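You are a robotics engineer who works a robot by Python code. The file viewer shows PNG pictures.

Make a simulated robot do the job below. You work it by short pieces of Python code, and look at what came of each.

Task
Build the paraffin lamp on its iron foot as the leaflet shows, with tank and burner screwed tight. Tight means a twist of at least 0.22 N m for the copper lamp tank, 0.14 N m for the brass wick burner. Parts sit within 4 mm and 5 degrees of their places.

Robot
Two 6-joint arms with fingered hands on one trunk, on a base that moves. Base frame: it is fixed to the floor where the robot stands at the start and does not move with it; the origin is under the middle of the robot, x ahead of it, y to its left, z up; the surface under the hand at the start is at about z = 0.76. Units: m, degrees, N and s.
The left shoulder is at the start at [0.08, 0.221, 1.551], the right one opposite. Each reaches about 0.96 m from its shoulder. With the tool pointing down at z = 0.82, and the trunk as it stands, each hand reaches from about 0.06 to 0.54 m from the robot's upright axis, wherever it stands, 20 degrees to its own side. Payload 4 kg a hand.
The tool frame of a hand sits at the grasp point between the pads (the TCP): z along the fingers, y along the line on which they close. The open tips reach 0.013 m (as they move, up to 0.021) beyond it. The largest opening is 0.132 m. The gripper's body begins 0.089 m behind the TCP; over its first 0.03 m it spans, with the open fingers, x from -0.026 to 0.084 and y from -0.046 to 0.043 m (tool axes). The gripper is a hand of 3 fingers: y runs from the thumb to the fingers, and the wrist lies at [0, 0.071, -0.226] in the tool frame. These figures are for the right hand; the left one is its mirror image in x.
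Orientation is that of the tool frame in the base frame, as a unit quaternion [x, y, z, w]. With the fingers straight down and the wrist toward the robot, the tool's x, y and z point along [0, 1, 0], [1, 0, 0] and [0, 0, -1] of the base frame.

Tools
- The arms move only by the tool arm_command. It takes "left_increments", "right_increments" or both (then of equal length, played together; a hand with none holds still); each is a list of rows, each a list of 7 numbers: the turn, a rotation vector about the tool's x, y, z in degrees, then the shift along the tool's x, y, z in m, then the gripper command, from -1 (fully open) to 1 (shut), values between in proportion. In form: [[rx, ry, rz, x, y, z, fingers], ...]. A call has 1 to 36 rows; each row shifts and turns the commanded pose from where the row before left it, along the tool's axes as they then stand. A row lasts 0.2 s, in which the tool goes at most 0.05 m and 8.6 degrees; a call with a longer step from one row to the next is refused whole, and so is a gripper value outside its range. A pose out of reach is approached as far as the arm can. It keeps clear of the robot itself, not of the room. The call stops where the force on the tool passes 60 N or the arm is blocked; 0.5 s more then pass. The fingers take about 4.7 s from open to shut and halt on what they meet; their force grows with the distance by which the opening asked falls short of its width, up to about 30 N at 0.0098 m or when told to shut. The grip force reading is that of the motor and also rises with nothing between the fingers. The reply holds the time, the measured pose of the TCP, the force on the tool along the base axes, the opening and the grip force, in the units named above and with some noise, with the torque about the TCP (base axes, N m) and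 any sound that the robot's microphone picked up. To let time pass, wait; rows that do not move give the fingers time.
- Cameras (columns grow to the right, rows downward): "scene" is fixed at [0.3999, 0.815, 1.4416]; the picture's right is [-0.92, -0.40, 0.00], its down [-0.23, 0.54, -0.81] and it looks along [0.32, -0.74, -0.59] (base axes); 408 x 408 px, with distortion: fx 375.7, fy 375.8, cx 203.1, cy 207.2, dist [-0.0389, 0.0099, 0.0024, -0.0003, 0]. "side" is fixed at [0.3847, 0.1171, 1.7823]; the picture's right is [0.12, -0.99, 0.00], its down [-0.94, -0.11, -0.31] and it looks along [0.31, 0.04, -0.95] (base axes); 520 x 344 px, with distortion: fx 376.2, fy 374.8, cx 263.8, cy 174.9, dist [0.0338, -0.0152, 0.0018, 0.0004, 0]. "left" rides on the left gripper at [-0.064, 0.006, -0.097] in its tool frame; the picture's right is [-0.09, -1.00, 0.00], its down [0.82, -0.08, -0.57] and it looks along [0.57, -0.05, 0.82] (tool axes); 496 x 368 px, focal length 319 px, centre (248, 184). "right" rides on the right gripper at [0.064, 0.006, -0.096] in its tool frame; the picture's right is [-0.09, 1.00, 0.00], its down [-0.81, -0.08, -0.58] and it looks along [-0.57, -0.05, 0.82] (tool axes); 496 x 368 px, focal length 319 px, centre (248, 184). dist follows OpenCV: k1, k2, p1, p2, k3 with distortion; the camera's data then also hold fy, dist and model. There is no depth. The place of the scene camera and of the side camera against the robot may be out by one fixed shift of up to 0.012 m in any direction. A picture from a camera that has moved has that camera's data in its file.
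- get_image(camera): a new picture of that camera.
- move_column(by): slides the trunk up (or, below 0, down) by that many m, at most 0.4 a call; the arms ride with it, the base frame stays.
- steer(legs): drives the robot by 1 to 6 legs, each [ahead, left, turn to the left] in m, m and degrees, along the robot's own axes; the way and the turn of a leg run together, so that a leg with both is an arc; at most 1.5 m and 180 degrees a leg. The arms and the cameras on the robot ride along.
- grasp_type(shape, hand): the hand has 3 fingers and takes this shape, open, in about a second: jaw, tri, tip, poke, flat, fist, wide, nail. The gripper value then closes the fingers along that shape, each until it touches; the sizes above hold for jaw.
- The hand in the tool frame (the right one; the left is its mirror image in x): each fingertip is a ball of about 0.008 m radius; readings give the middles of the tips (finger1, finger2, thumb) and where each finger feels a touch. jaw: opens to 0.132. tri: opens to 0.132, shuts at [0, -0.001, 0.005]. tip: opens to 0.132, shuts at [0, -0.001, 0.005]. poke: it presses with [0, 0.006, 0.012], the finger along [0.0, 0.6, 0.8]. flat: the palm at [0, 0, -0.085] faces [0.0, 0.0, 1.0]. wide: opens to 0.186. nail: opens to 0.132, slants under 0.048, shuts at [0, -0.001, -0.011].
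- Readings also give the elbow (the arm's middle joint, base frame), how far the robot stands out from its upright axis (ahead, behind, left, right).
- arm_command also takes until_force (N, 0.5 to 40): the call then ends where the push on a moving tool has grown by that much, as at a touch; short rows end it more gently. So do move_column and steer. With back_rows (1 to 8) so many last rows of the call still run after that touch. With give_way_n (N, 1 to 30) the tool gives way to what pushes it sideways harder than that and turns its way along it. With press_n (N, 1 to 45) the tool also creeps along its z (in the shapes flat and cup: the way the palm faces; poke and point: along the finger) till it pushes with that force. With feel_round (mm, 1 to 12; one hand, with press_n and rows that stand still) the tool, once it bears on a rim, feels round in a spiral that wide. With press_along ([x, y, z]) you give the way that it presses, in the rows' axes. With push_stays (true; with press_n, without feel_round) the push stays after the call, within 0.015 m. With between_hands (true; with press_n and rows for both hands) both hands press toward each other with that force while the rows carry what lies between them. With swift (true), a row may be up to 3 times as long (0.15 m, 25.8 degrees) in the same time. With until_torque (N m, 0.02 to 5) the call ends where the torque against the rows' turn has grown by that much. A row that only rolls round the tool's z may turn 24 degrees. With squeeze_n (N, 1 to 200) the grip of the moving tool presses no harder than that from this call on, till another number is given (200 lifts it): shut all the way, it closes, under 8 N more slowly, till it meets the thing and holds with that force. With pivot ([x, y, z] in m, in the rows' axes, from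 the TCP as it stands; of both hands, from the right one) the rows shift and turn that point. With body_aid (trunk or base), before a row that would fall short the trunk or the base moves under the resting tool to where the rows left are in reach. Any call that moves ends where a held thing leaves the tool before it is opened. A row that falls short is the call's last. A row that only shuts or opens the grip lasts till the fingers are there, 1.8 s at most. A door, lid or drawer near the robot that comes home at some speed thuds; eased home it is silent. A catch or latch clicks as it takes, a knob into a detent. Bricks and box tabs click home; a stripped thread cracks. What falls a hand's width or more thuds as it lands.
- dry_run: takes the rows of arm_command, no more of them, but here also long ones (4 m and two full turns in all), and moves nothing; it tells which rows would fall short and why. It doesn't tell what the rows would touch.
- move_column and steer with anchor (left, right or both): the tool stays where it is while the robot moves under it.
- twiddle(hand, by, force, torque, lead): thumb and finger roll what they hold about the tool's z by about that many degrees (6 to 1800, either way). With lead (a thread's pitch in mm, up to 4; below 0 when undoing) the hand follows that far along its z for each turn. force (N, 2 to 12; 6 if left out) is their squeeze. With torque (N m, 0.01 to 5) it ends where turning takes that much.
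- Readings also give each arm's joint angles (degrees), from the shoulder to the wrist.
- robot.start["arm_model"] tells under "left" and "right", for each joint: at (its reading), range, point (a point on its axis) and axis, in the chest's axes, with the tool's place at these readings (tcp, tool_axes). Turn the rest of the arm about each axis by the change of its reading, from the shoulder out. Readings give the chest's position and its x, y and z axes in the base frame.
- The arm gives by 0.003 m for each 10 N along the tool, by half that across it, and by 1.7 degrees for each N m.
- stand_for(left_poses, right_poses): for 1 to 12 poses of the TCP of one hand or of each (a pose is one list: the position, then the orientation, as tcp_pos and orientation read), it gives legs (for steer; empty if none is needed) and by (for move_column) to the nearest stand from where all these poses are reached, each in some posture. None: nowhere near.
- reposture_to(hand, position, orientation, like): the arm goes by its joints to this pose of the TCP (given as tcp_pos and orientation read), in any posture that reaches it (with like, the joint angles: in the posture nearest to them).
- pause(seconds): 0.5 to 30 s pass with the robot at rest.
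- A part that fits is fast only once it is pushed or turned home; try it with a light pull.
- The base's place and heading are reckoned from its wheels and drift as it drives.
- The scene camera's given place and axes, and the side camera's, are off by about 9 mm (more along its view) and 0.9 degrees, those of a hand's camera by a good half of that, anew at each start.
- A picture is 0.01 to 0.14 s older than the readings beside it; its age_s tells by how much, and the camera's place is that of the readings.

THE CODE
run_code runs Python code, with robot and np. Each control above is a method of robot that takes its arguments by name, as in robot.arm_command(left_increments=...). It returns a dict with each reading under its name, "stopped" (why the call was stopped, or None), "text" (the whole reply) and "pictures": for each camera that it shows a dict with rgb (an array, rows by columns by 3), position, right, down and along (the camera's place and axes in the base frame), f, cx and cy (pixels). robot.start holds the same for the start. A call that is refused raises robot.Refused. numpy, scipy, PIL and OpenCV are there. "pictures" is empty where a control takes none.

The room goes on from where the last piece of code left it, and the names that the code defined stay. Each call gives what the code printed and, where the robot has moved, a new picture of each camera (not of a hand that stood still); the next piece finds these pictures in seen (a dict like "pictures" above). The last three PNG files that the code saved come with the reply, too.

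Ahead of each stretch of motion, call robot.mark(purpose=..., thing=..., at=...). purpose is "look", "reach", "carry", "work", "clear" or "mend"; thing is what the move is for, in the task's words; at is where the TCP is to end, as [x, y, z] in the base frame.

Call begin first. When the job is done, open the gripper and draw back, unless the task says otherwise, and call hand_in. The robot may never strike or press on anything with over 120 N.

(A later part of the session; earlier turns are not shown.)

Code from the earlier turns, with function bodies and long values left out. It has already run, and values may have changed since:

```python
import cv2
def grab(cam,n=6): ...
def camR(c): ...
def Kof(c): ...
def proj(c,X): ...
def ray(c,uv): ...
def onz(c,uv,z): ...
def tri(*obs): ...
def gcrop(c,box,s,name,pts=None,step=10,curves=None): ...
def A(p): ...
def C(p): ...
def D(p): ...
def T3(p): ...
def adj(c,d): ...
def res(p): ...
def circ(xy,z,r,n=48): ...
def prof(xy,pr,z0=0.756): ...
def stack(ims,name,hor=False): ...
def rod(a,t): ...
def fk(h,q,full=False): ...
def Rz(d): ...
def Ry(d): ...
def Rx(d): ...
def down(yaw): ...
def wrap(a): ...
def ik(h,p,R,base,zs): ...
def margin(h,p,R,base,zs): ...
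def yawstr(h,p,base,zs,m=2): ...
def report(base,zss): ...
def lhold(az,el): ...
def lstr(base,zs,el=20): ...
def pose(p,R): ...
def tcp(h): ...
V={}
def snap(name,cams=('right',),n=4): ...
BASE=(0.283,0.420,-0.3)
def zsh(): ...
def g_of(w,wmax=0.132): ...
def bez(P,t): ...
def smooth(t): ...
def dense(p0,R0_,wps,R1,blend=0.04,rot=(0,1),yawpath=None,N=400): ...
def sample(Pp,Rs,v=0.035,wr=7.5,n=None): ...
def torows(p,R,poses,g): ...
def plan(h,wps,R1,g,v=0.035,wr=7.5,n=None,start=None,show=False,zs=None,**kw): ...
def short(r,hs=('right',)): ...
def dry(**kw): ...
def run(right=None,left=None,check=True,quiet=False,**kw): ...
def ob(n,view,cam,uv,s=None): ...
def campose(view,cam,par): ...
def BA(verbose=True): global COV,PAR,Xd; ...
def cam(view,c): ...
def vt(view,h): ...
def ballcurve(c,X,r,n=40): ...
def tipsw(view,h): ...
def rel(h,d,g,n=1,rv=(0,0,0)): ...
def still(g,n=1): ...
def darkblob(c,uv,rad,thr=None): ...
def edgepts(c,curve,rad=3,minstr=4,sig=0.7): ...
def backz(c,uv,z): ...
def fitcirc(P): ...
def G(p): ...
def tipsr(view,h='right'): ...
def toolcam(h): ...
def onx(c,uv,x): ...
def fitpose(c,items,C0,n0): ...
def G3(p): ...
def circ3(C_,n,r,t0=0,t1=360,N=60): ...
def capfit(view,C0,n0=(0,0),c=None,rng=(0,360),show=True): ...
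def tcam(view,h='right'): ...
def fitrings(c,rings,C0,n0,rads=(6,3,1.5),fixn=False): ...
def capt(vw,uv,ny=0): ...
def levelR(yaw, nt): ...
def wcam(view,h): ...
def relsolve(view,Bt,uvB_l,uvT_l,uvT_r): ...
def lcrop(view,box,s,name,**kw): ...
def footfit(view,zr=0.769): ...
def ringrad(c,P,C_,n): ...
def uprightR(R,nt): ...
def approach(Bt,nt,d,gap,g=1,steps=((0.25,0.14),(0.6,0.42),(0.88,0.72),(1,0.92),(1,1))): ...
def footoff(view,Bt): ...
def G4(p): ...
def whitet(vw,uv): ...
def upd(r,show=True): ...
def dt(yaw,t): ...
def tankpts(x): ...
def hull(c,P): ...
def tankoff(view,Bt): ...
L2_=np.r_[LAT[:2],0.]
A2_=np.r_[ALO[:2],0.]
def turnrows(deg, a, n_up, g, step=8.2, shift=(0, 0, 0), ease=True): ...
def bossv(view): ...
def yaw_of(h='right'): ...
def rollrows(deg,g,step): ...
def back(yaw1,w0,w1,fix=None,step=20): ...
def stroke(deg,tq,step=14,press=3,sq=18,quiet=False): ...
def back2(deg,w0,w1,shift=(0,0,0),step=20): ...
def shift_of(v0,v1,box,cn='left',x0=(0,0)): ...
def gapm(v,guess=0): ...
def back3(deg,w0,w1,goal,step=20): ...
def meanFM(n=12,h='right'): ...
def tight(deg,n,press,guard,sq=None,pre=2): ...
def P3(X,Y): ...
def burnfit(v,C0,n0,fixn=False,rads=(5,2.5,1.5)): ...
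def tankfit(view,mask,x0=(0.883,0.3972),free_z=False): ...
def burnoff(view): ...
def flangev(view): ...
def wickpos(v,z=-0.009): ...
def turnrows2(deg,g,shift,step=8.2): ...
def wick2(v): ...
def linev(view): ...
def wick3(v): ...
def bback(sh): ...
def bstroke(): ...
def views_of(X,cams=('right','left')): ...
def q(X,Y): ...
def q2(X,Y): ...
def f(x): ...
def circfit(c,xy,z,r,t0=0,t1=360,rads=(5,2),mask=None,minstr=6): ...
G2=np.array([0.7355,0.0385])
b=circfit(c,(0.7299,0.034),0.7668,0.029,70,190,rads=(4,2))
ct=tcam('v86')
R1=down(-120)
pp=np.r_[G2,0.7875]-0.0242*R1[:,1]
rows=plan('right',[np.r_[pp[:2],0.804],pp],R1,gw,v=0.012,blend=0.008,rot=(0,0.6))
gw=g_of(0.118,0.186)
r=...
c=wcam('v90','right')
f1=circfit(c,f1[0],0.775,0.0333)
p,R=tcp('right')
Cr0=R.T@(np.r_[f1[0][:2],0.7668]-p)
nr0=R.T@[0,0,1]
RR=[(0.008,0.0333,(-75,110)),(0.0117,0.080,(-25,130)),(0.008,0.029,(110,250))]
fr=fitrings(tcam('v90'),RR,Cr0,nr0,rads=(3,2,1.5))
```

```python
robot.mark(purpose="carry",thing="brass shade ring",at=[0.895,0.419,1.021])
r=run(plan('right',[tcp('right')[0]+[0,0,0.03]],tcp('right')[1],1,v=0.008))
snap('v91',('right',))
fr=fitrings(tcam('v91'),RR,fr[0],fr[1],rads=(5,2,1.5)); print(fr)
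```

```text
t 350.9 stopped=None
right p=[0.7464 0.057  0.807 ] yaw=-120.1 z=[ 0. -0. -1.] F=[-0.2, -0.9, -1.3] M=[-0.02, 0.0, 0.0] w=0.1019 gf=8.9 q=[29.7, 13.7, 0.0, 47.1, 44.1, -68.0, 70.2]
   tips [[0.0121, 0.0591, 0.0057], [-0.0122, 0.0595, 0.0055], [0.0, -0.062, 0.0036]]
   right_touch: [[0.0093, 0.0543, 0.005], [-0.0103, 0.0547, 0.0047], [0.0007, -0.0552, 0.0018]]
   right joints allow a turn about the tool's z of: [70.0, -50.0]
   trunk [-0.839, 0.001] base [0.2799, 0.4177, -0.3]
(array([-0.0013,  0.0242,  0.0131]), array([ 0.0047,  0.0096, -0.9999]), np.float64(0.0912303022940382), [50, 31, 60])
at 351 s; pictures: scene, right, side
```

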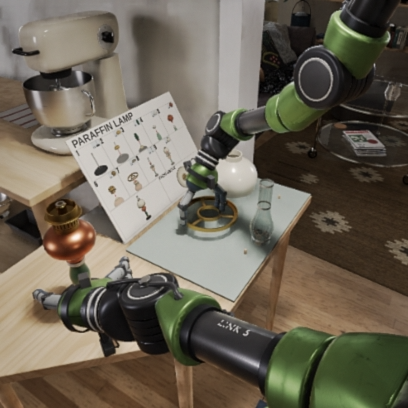

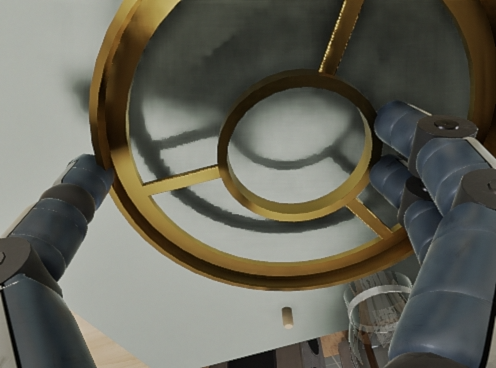

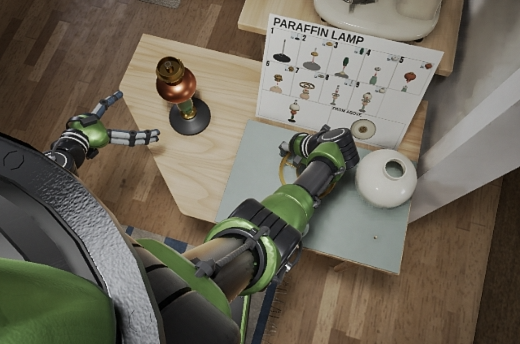

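```python
Cr,nr=fr[0].copy(),np.array([0.003,0.008,-1.]); nr/=np.linalg.norm(nr)
AX=np.array([0.8832,0.3975])
R1=levelR(-120,nr); tgt=np.r_[AX,1.040]-R1@Cr; p,R=tcp('right')
rows=plan('right',[(0.755,0.08,0.97),(0.825,0.27,1.078),tgt+[-0.008,-0.02,0.018],tgt],R1,1,v=0.03,blend=0.07)
print(len(rows),tgt)
r=run(rows)
snap('v92',('right','left','scene'))
fr=fitrings(tcam('v92'),RR,fr[0],fr[1],rads=(4,2,1.5)); print(fr)
c=wcam('v92','right')
gcrop(c,(180,20,420,240),4,'a.png',step=20,curves=[circ(AX,1.020,0.0277),circ(AX,1.028,0.0078)])
lcrop('v92',(110,170,400,368),3.3,'b.png')
```

```text
21 [0.8964 0.4179 1.053 ]
t 356.5 stopped=None
right p=[0.8976 0.4188 1.0534] yaw=-120.0 z=[ 0.0014 -0.0024 -1.    ] F=[-1.0, -0.6, -1.4] M=[0.01, -0.02, 0.03] w=0.1019 gf=8.9 q=[-17.9, 23.0, 0.0, 76.8, 27.2, -70.2, 135.1]
   tips [[0.0121, 0.0591, 0.0057], [-0.0122, 0.0595, 0.0055], [0.0, -0.062, 0.0036]]
   right_touch: [[0.0094, 0.054, 0.0045], [-0.0108, 0.0547, 0.0056], [0.0005, -0.055, 0.0021]]
   right joints allow a turn about the tool's z of: [30.0, -310.0]
   trunk [-0.839, 0.001] base [0.2799, 0.4177, -0.3]
(array([-0.0014,  0.0241,  0.0132]), array([ 0.0081,  0.0106, -0.9999]), np.float64(0.08284522862057886), [48, 30, 42])
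at 357 s; pictures: scene, right, side, a.png, b.png
```

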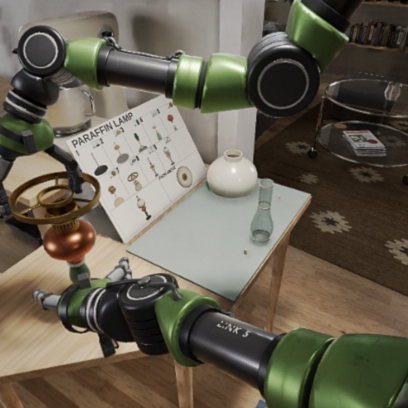

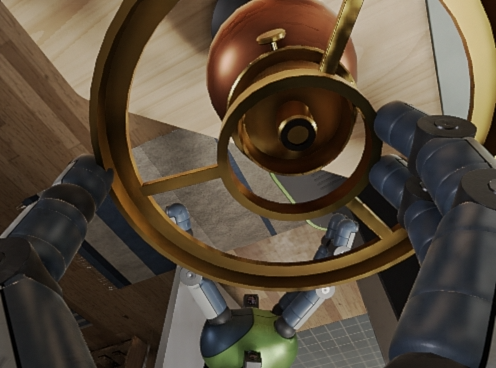

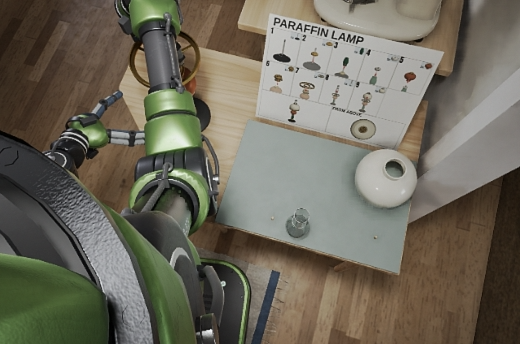

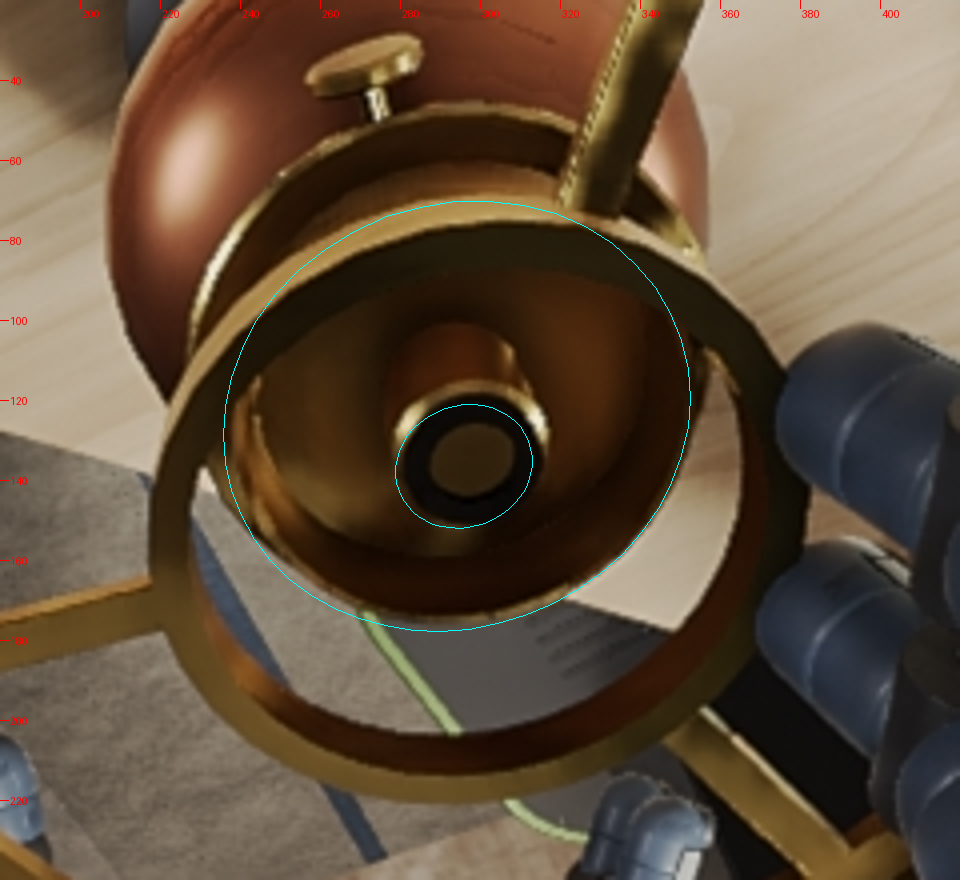

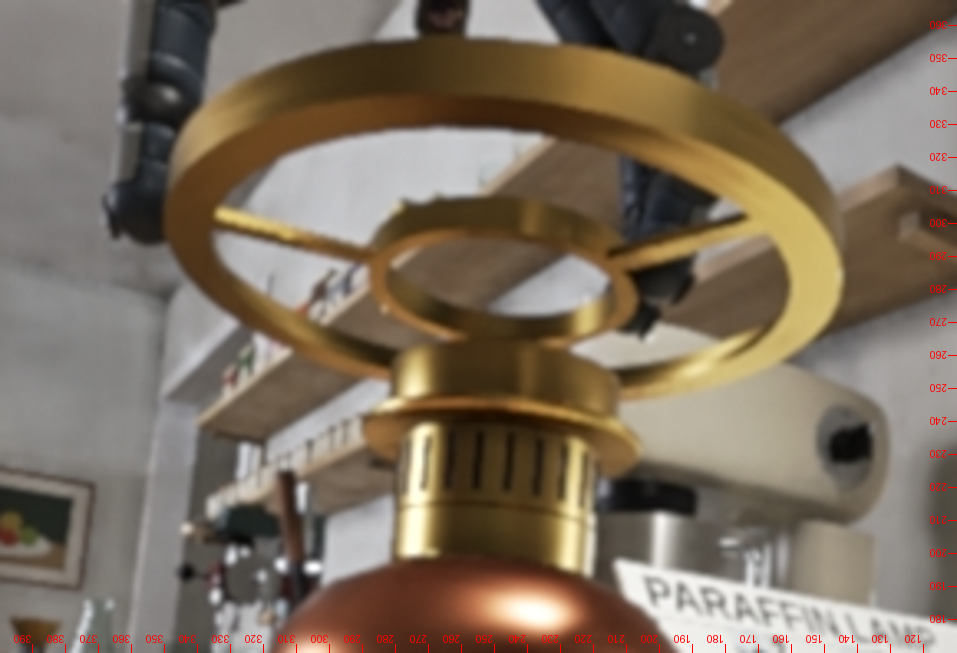

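```python
Cr=np.array([-0.0013,0.0242,0.0132]); nr=np.array([0.005,0.009,-1.]); nr/=np.linalg.norm(nr)
def ringoff(view,uv):
    c=wcam(view,'right'); p,R=vt(view,'right'); B=p+R@Cr; W=onz(c,uv,1.028); d=W-B
    print('B',B,'axis',R@nr,'wick',W,'LAT %.2f ALO %.2f'%(d@L2_*1e3,d@A2_*1e3),'gap',B[2]-1.020); return d
d=ringoff('v92',(298.25,134.75))
d[2]=1.020-(tcp('right')[0]+tcp('right')[1]@Cr)[2]
r=run(approach(Cr,nr,d,0.003))
snap('v93',('right','left'))
c=wcam('v93','right')
gcrop(c,(180,20,420,240),4,'a.png',step=20)
lcrop('v93',(190,220,320,310),7,'b.png')
```

```text
B [0.8844 0.3985 1.0402] axis [-0.0016 -0.0078  1.    ] wick [0.8836 0.396  1.028 ] LAT -2.32 ALO 1.04 gap 0.02023107917207767
t 358.0 stopped=None
right p=[0.8954 0.4161 1.0391] yaw=-120.0 z=[-0.0061 -0.0149 -0.9999] F=[0.0, 0.0, -1.0] M=[0.02, -0.02, -0.02] w=0.1019 gf=8.8 q=[-17.9, 22.9, 0.0, 74.6, 27.1, -68.6, 134.1]
   tips [[0.0121, 0.0591, 0.0057], [-0.0122, 0.0595, 0.0055], [0.0, -0.062, 0.0036]]
   right_touch: [[0.0085, 0.0544, 0.0058], [-0.0115, 0.055, 0.006], [0.0011, -0.0553, 0.002]]
   right joints allow a turn about the tool's z of: [30.0, -120.0]
   trunk [-0.839, 0.001] base [0.2799, 0.4177, -0.3]
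at 358 s; pictures: scene, right, side, a.png, b.png
```

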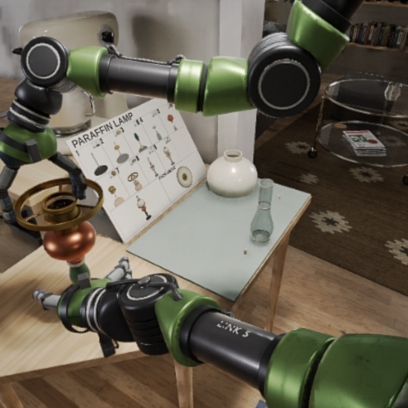

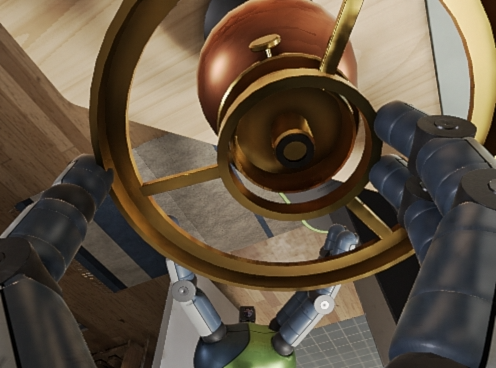

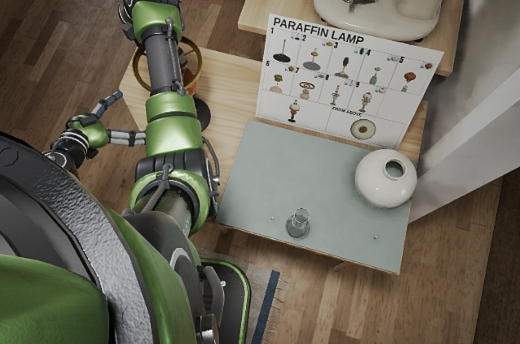

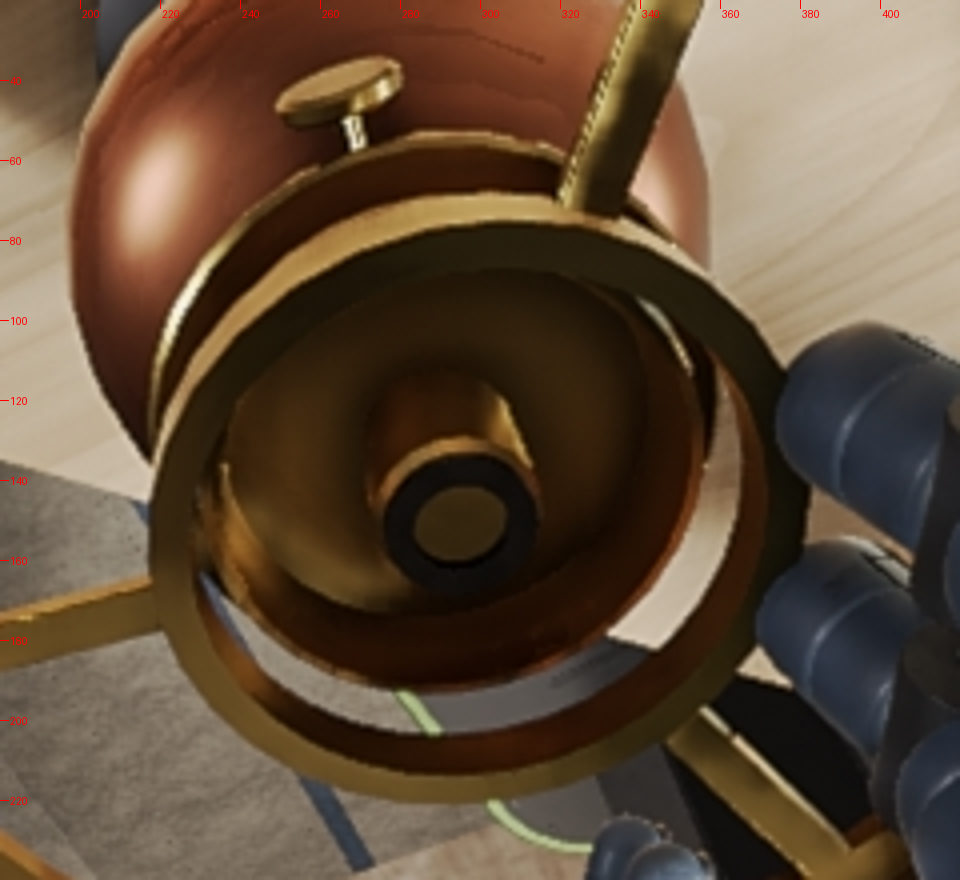

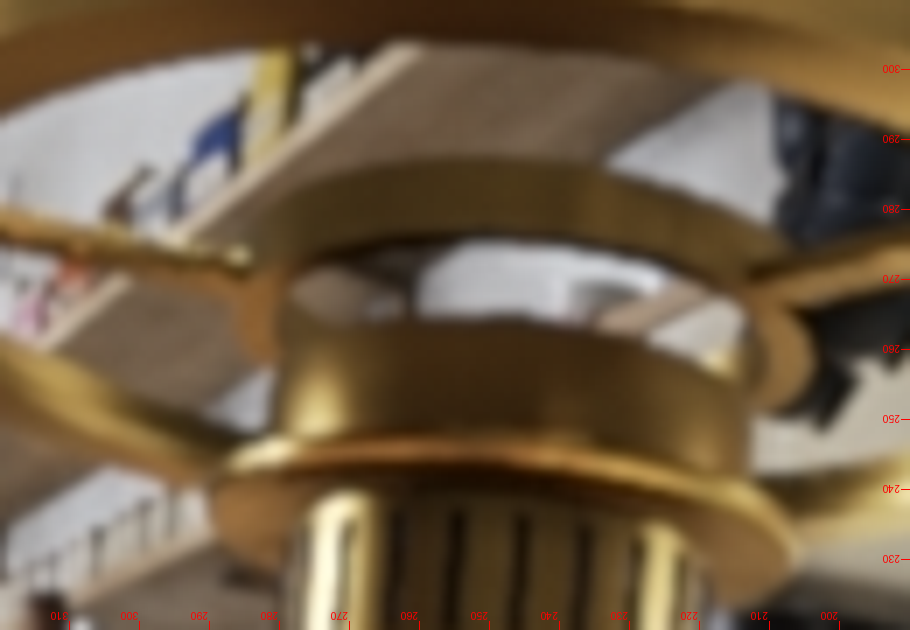

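```python
d=ringoff('v93',(180+461/4,20+524/4))
def wick4(v,ref='v93',uv=(180+461/4,20+524/4)):
    u0,v0=int(uv[0]),int(uv[1]); T=V[ref]['right']['rgb'][v0-17:v0+17,u0-18:u0+18]; I=V[v]['right']['rgb'][v0-47:v0+47,u0-48:u0+48]
    m=cv2.matchTemplate(I,T,cv2.TM_CCOEFF_NORMED); j,i=np.unravel_index(m.argmax(),m.shape)
    s=shift_of(ref,v,(u0-16,v0-14,u0+16,v0+14),'right',x0=(i-30,j-30)); return np.array(uv)+s
ct=tcam('v93'); gcrop(ct,(180,20,420,240),4,'a.png',step=20,curves=[circ3(Cr,nr,0.029),circ3(Cr+0.008*nr,nr,0.029),circ3(Cr+0.008*nr,nr,0.0333)])
```

```text
B [0.8821 0.3956 1.0263] axis [0.0059 0.0046 1.    ] wick [0.8826 0.3962 1.028 ] LAT 0.72 ALO -0.02 gap 0.006285294840957967
at 358 s; pictures: a.png
```

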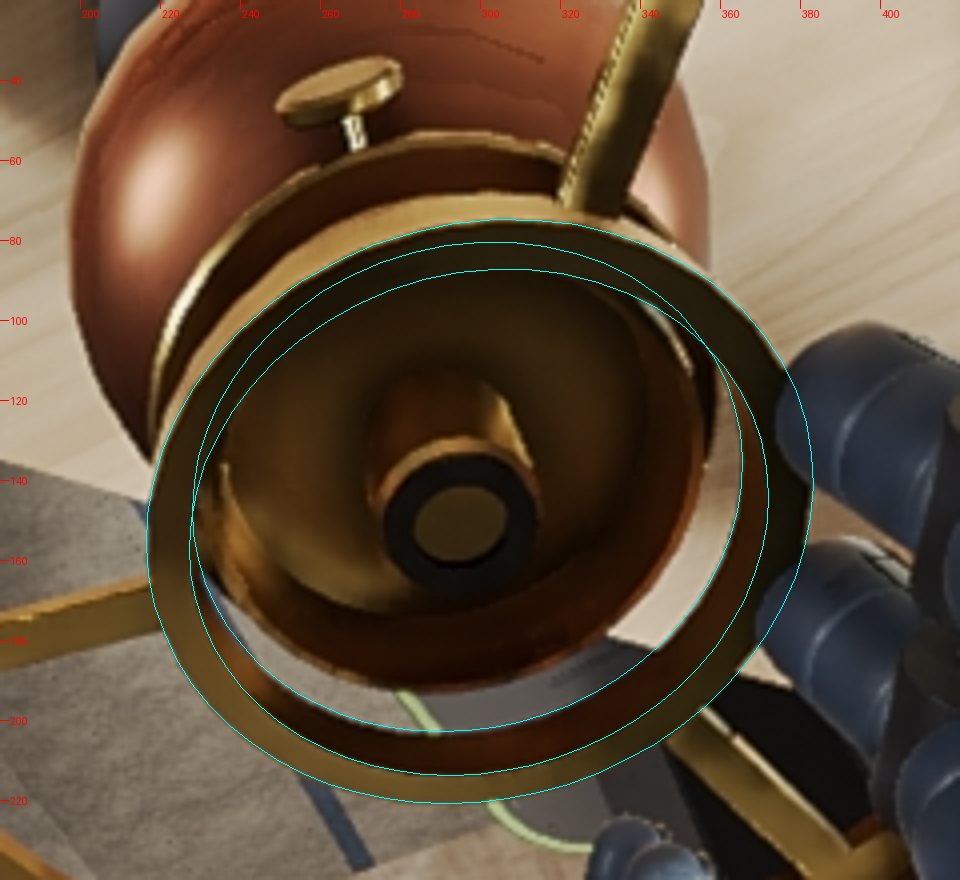

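```python
r=run(rel('right',0.0007*L2_+[0,0,-0.0045],1,n=2))
snap('v94',('right','left'))
d=ringoff('v94',wick4('v94'))
gcrop(tcam('v94'),(180,20,420,240),4,'a.png',step=20)
lcrop('v94',(190,220,320,310),7,'b.png')
```

```text
t 358.9 stopped=None
right p=[0.8964 0.4169 1.034 ] yaw=-120.0 z=[-0.0061 -0.0149 -0.9999] F=[-0.2, 0.2, -0.1] M=[0.01, -0.05, 0.03] w=0.1019 gf=9.0 q=[-18.0, 22.9, 0.0, 73.9, 27.2, -67.9, 133.9]
   tips [[0.0121, 0.0591, 0.0057], [-0.0122, 0.0595, 0.0055], [0.0, -0.062, 0.0036]]
   right_touch: [[0.0085, 0.0534, 0.0047], [-0.0112, 0.0543, 0.0053], [0.0013, -0.0544, 0.001]]
   right joints allow a turn about the tool's z of: [30.0, -110.0]
   trunk [-0.839, 0.001] base [0.2799, 0.4177, -0.3]
B [0.8831 0.3964 1.0212] axis [0.0059 0.0046 1.    ] wick [0.8839 0.3958 1.028 ] LAT 0.11 ALO 1.01 gap 0.0011852948409580844
at 359 s; pictures: scene, right, side, a.png, b.png
```

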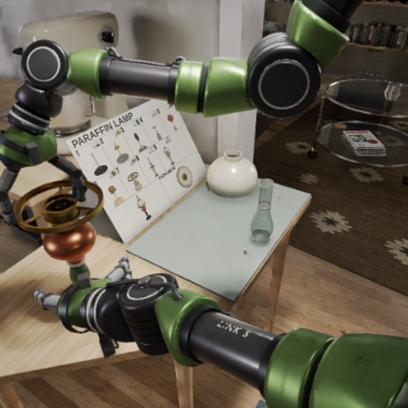

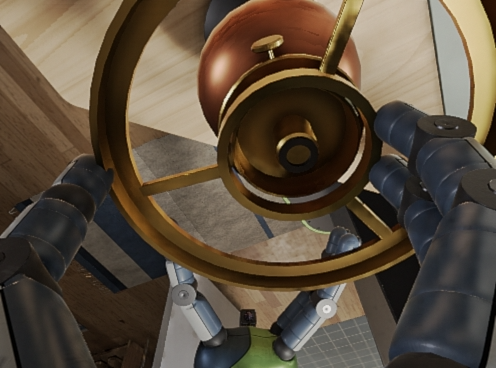

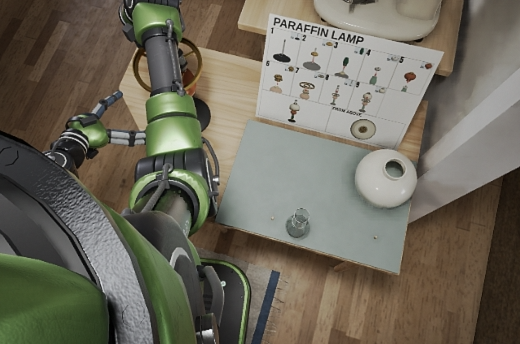

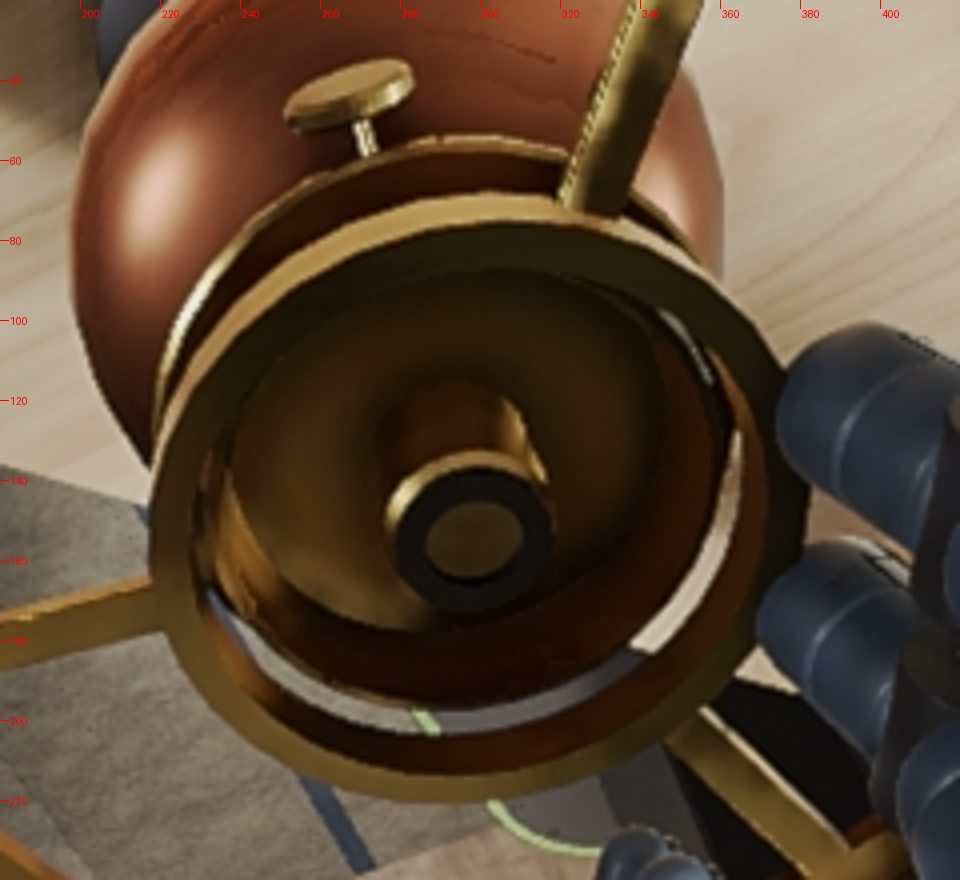

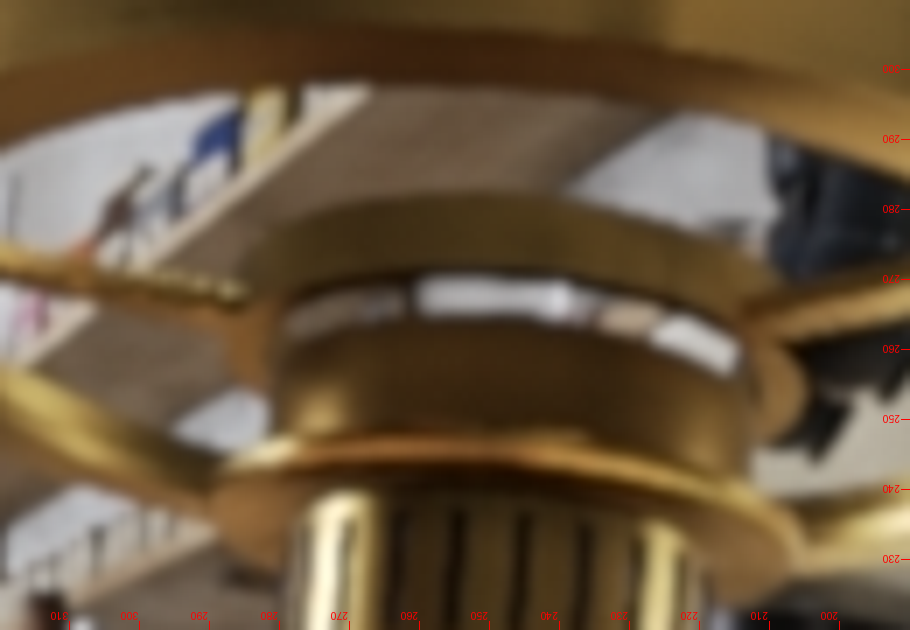

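```python
r=run(rel('right',0.0002*L2_+[0,0,-0.0175],1,n=7),until_force=3.2)
snap('v95',('right','left'))
gcrop(tcam('v95'),(180,20,420,260),4,'a.png',step=20)
lcrop('v95',(190,210,320,300),7,'b.png')
print(fitrings(tcam('v95'),RR,fr[0],fr[1],rads=(4,2,1.5)))
```

```text
t 361.2 stopped=stopped in row 7 (right hand): the force on the tool changed by as much as was asked; the commanded pose now lies on the row's line, as far along as the tool got
right p=[0.8977 0.4177 1.0173] yaw=-120.0 z=[-0.0061 -0.0149 -0.9999] F=[-0.3, 0.3, 0.0] M=[0.06, 0.05, 0.03] w=0.1032 gf=8.9 q=[-18.0, 23.1, 0.0, 70.9, 27.8, -65.5, 132.4]
   tips [[0.0119, 0.0604, 0.0045], [-0.012, 0.0607, 0.0044], [0.0, -0.062, 0.0036]]
   right_touch: [[0.0095, 0.0536, 0.0053], [-0.0109, 0.0549, 0.0059], [0.001, -0.0549, 0.0018]]
   right joints allow a turn about the tool's z of: [30.0, -100.0]
   stopped in row 7 (right hand): the force on the tool changed by as much as was asked; the commanded pose now lies on the row's line, as far along as the tool got
   trunk [-0.839, 0.001] base [0.2799, 0.4177, -0.3]
(array([-0.0018,  0.0242,  0.0143]), array([ 0.0035,  0.0083, -1.    ]), np.float64(0.12105783971133599), [43, 29, 55])
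at 361 s; pictures: scene, right, side, a.png, b.png
```

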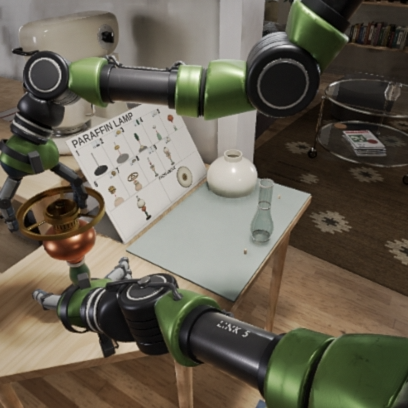

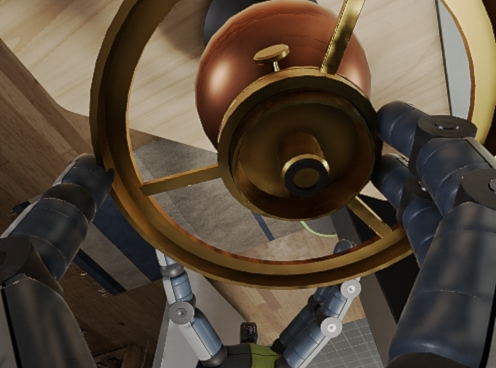

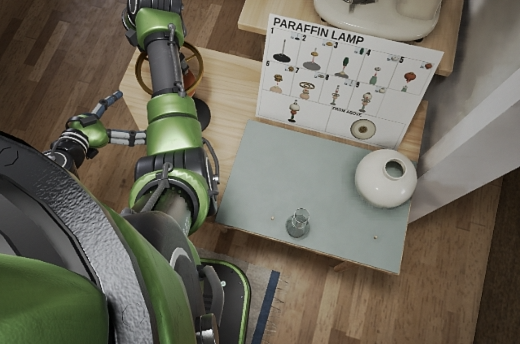

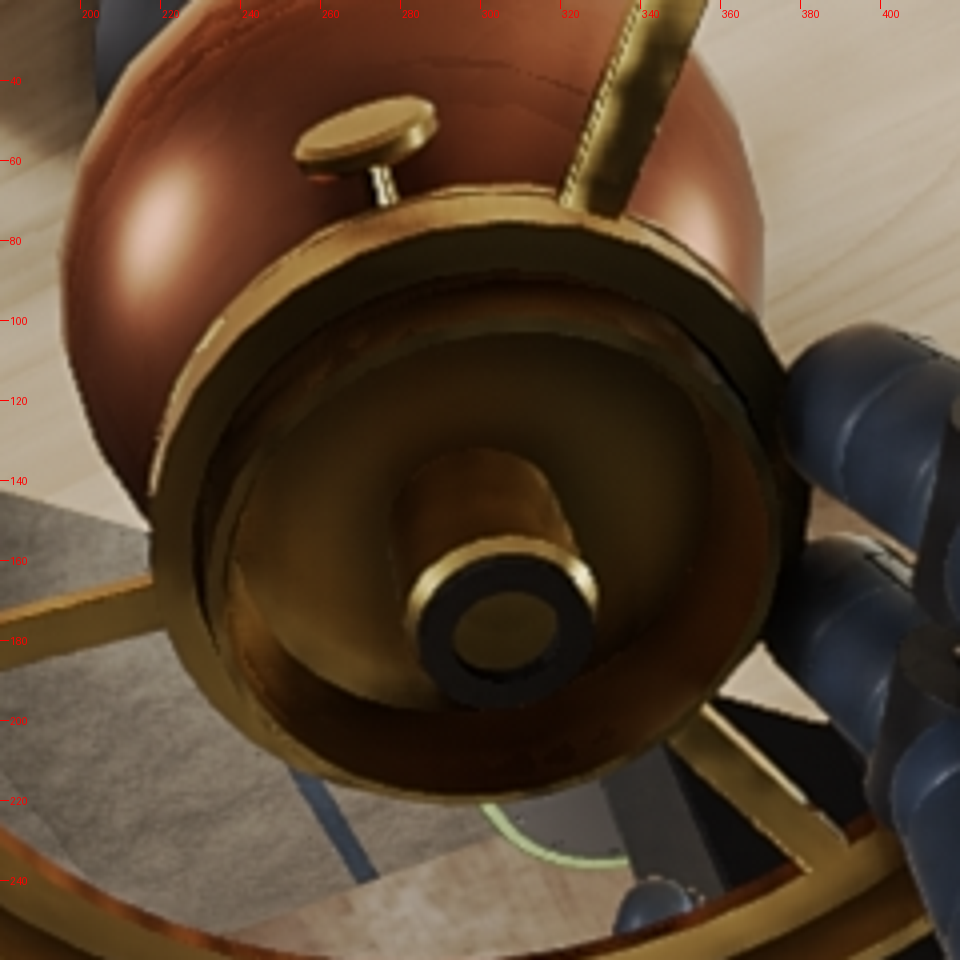

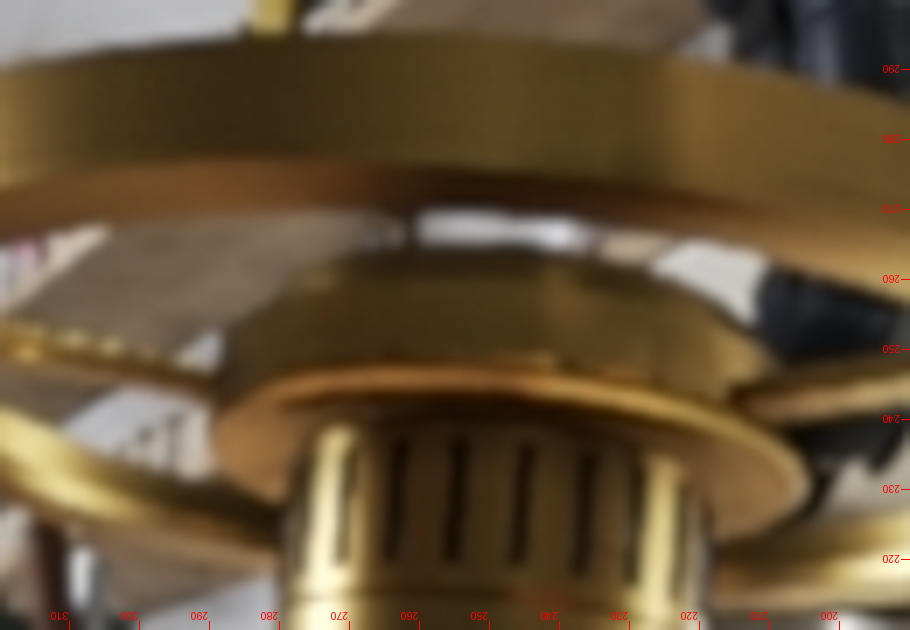

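```python
gW=lambda w:g_of(w,0.186)
p,R=tcp('right')
tgt=np.array([0.5803,0.0539,0.975])
rows=plan('right',[p+[0,0,0.055],(0.80,0.30,1.07),(0.60,0.08,1.02),tgt],down(-135),-1,v=0.04,blend=0.03,rot=(0.12,0.9),show=True)
for i,rw in enumerate(rows): rw[6]=float(np.interp(i,[3,len(rows)-3],[gW(0.117),gW(0.058)]))
bad=dry(right_increments=rows); print(bad)
if not bad:
    robot.mark(purpose="clear",thing="brass shade ring",at=[0.897,0.417,1.07])
    r=run(still(gW(0.117),1)); snap('v96',('right','left'))
    robot.mark(purpose="reach",thing="glass chimney",at=[0.5803,0.0539,0.92])
    r=run(rows)
    snap('v97',('right','left','side','scene'))
    c=wcam('v97','right'); CH=np.array([0.5803,0.0539])
    gcrop(c,(120,0,380,220),4,'a.png',step=20,curves=[circ(CH,0.947,0.018),circ(CH,0.7668,0.024)])
    lcrop('v97',(110,150,400,340),3.3,'b.png')
```

```text
[0.8977 0.4177 1.0304] [-18.  23.  72.  27. -67. 134.]
[0.8963 0.416  1.0564] [-18.  23.  77.  27. -71. 136.]
[0.8752 0.3906 1.0718] [-16.  19.  86.  27. -76. 136.]
[0.8501 0.3604 1.0712] [-13.  14.  93.  27. -79. 136.]
[0.825  0.3301 1.0706] [-10.   9.  99.  28. -81. 135.]
[0.7997 0.3001 1.0688] [ -7.   4. 105.  29. -82. 133.]
[0.7737 0.2711 1.0634] [ -3.  -0. 109.  30. -83. 131.]
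[0.7477 0.2424 1.0569] [  1.  -5. 113.  31. -84. 129.]
[0.7216 0.2137 1.0504] [  7.  -9. 116.  33. -84. 125.]
[0.6955 0.185  1.0439] [ 13. -13. 118.  35. -85. 121.]
[0.6694 0.1563 1.0374] [ 20. -16. 119.  36. -87. 116.]
[0.6433 0.1277 1.0308] [ 27. -18. 120.  38. -89. 110.]
[0.6173 0.099  1.0242] [ 36. -19. 120.  40. -93. 103.]
[0.5949 0.073  1.0061] [ 43. -20. 117.  40. -95.  96.]
[0.5849 0.06   0.9856] [ 47. -19. 114.  40. -95.  91.]
[0.5803 0.0539 0.975 ] [ 49. -19. 112.  40. -95.  89.]
{}
t 362.2 stopped=None
right p=[0.8976 0.4177 1.0174] yaw=-120.0 z=[-0.0061 -0.0149 -0.9999] F=[0.3, 0.4, 0.1] M=[0.0, 0.01, 0.02] w=0.1158 gf=0.1 q=[-18.0, 23.1, 0.0, 70.9, 27.7, -65.5, 132.5]
   tips [[0.0117, 0.0669, 0.0042], [-0.0123, 0.067, 0.0055], [0.0004, -0.0681, 0.0046]]
   left_mean force: [-0.3, 0.16, -0.24]
   right_mean force: [-0.15, 0.23, -0.01]
   right joints allow a turn about the tool's z of: [30.0, -100.0]
   trunk [-0.839, 0.001] base [0.2799, 0.4177, -0.3]
t 365.9 stopped=None
right p=[0.577  0.0509 0.9772] yaw=-134.9 z=[ 0.0052  0.0022 -1.    ] F=[-0.4, 0.0, 0.2] M=[0.01, 0.02, 0.0] w=0.0578 gf=0.1 q=[49.8, -18.7, 0.0, 111.5, 40.4, -95.3, 87.7]
   tips [[0.0112, 0.0372, 0.0047], [-0.012, 0.0363, 0.0047], [0.0002, -0.0378, 0.0041]]
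   right joints allow a turn about the tool's z of: [30.0, -30.0]
   trunk [-0.839, 0.001] base [0.2799, 0.4177, -0.3]
at 366 s; pictures: scene, right, side, a.png, b.png
```

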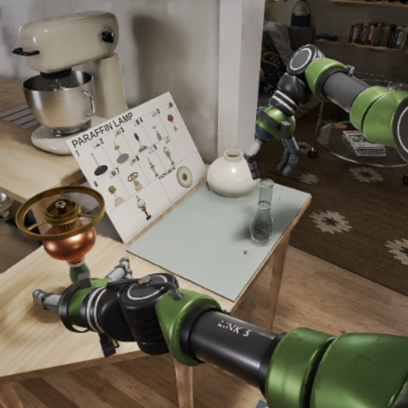

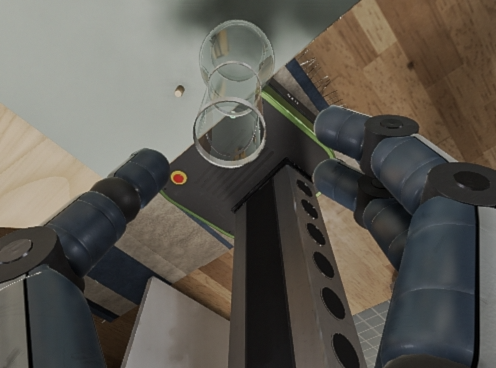

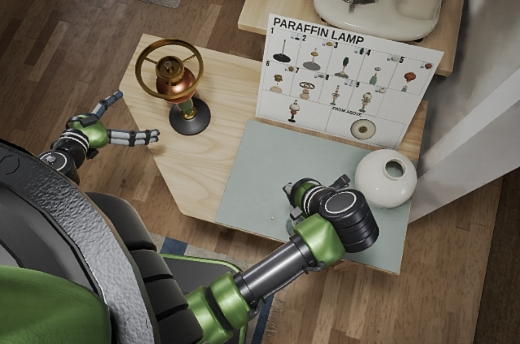

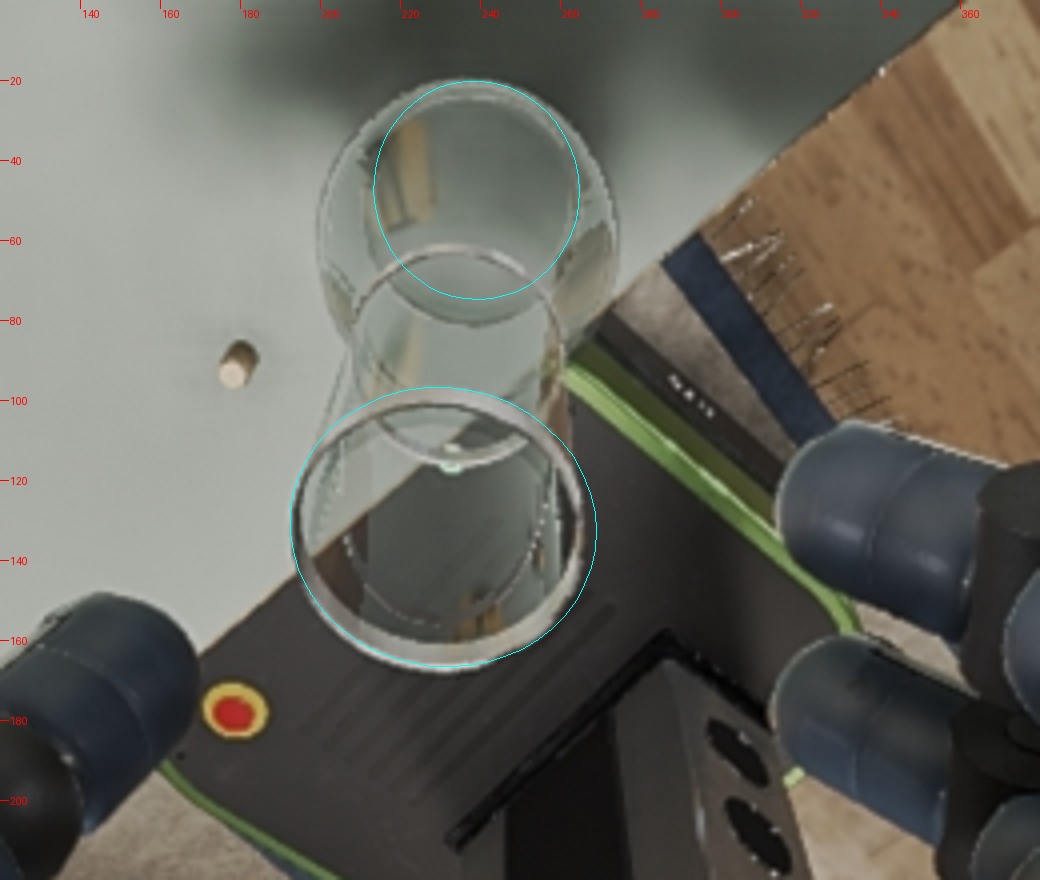

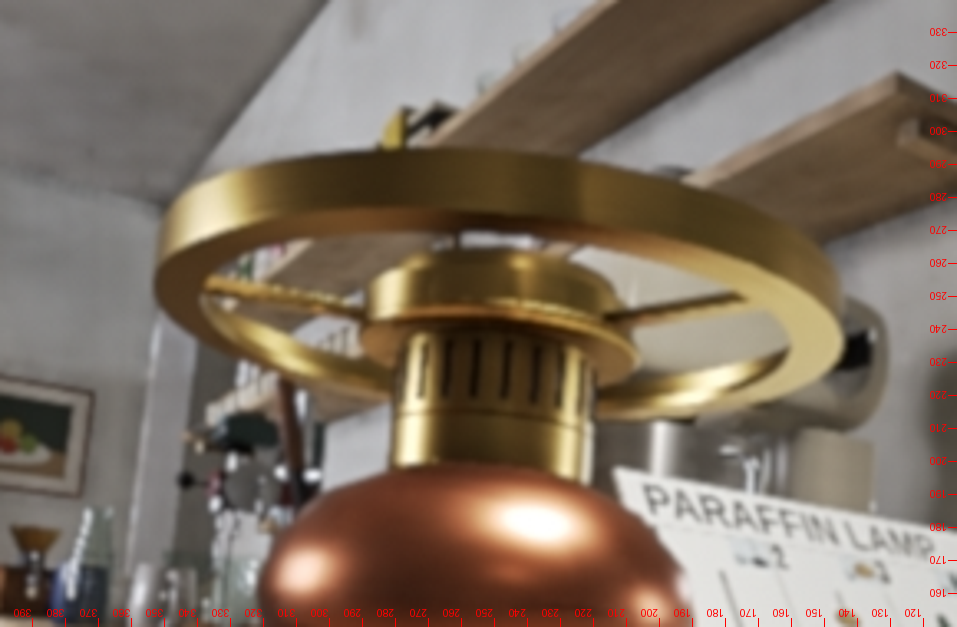

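```python
c=wcam('v97','right')
pts=[(120+X/4,Y/4) for X,Y in((290,530),(320,620),(440,672),(550,628),(587,530),(560,445),(435,388),(335,428))]
f1=fitcirc(np.array([onz(c,u_,0.947) for u_ in pts])); print(f1)
pts=[(120+X/4,Y/4) for X,Y in((356,350),(385,275),(460,249),(535,280),(562,355),(530,435),(455,461),(390,435))]
for z in(0.88,0.89,0.90): print(z,fitcirc(np.array([onz(c,u_,z) for u_ in pts])))
CH=f1[0][:2]; R1=down(-135)
r=run(plan('right',[np.r_[CH,0.955]-0.001*R1[:,1],np.r_[CH,0.9165]-0.001*R1[:,1]],R1,gW(0.052),v=0.018,blend=0.015))
snap('v98',('right',)); c=wcam('v98','right')
gcrop(c,(120,20,380,280),3.6,'a.png',step=20,curves=[circ(CH,0.947,0.0175),circ(CH,0.7668,0.024)])
```

```text
(array([0.5801, 0.0545, 0.0181]), np.float64(0.0003360295459306755))
0.88 (array([0.5799, 0.0552, 0.0173]), np.float64(5.922314262457769e-05))
0.89 (array([0.5817, 0.0523, 0.0164]), np.float64(5.757539863230493e-05))
0.9 (array([0.5835, 0.0495, 0.0156]), np.float64(5.576280867922601e-05))
t 367.7 stopped=None
right p=[0.5827 0.0573 0.9144] yaw=-134.8 z=[-0.0063  0.0004 -1.    ] F=[0.0, 0.6, 0.5] M=[0.0, -0.03, 0.0] w=0.0516 gf=0.1 q=[47.5, -17.1, 0.0, 100.0, 39.8, -86.4, 83.3]
   tips [[0.0128, 0.0336, 0.0053], [-0.0121, 0.0341, 0.0051], [0.0, -0.0348, 0.0051]]
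   right joints allow a turn about the tool's z of: [50.0, -50.0]
   trunk [-0.839, 0.001] base [0.2799, 0.4177, -0.3]
at 368 s; pictures: scene, right, side, a.png
```

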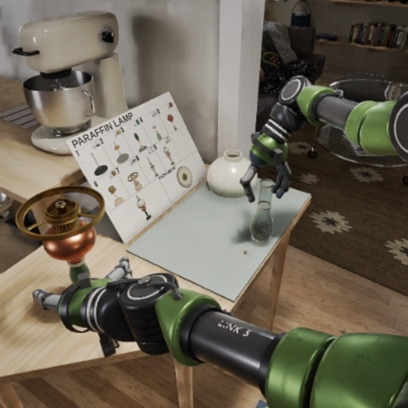

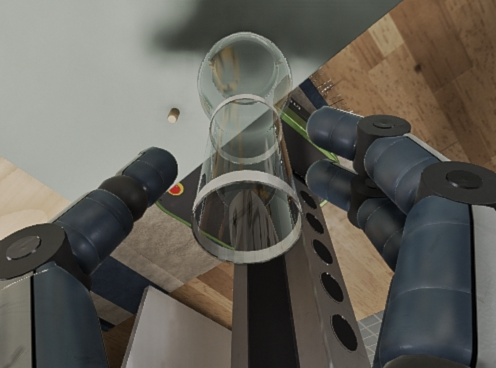

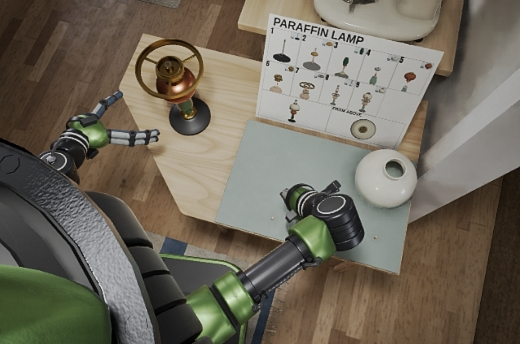

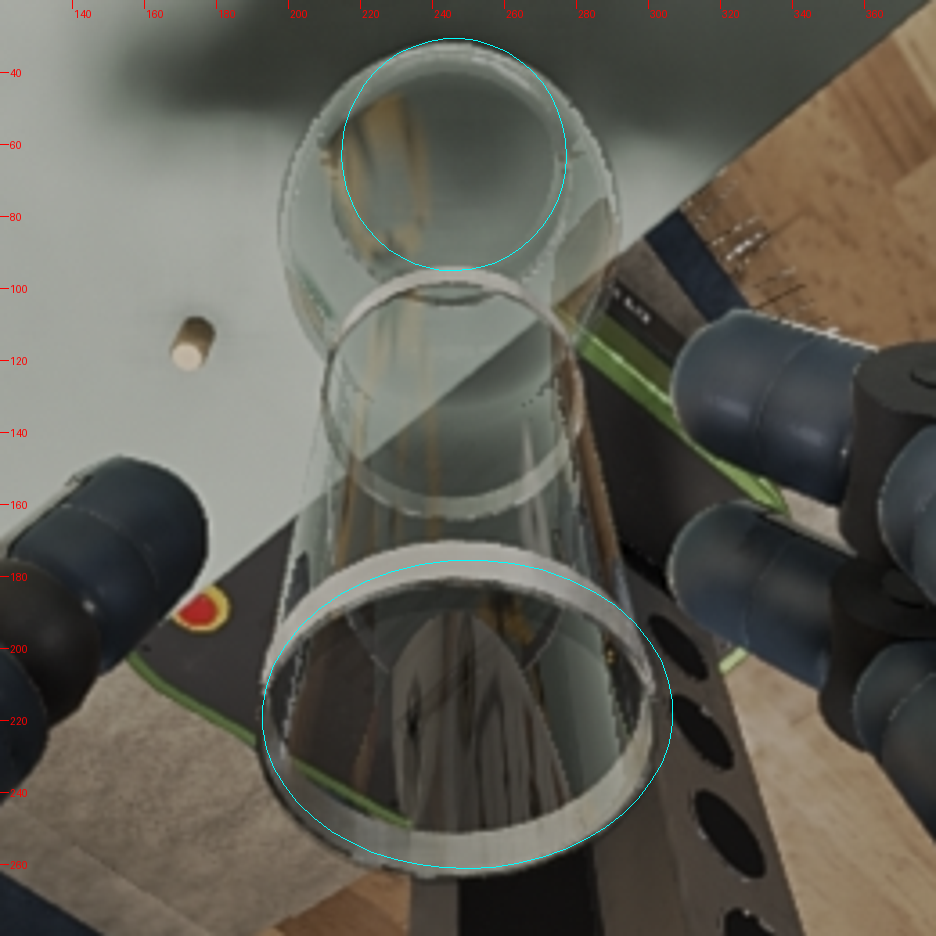

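```python
ct=tcam('v98')
def qq(X,Y): return (120+X/3.6,20+Y/3.6)
print(fitcirc(np.array([onz(ct,qq(*u_),-0.0325) for u_ in((255,730),(300,820),(460,879),(600,835),(657,730))])))
print(fitcirc(np.array([onz(ct,qq(*u_),0.033) for u_ in((326,392),(365,305),(453,275),(540,305),(580,392),(540,478),(455,508),(365,478))])))
r=run([[0,0,0,0,0.0015,0,gW(0.044)]]+still(1,1),squeeze_n=10)
snap('v99',('right',)); c=wcam('v99','right')
gcrop(c,(120,20,380,280),3.6,'a.png',step=20)
for b in((205,28,285,50),(208,92,285,110),(200,168,295,195),(215,250,285,268)): print(shift_of('v98','v99',b,'right'))
```

```text
(array([-0.0016,  0.0029,  0.0173]), np.float64(9.939765093544203e-05))
(array([-0.0001,  0.0027,  0.0169]), np.float64(0.00010381303831120785))
t 370.2 stopped=None
right p=[0.5834 0.0552 0.9148] yaw=-134.8 z=[-0.0063  0.0004 -1.    ] F=[-0.1, 0.0, -1.0] M=[-0.01, -0.02, 0.0] w=0.028 gf=10.0 q=[47.7, -17.2, 0.0, 99.9, 39.8, -86.5, 83.1]
   tips [[0.012, 0.0226, 0.0042], [-0.0116, 0.0207, 0.0055], [0.0001, -0.0228, 0.0041]]
   right_touch: [[0.0094, 0.016, 0.0051], [-0.0082, 0.0162, 0.0053], [0.0011, -0.016, 0.0052]]
   right joints allow a turn about the tool's z of: [50.0, -50.0]
   trunk [-0.839, 0.001] base [0.2799, 0.4177, -0.3]
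[-3.511  -1.1486]
[-2.963  -0.1018]
[-2.1222  1.6563]
[-1.4103  1.186 ]
at 370 s; pictures: scene, right, side, a.png
```

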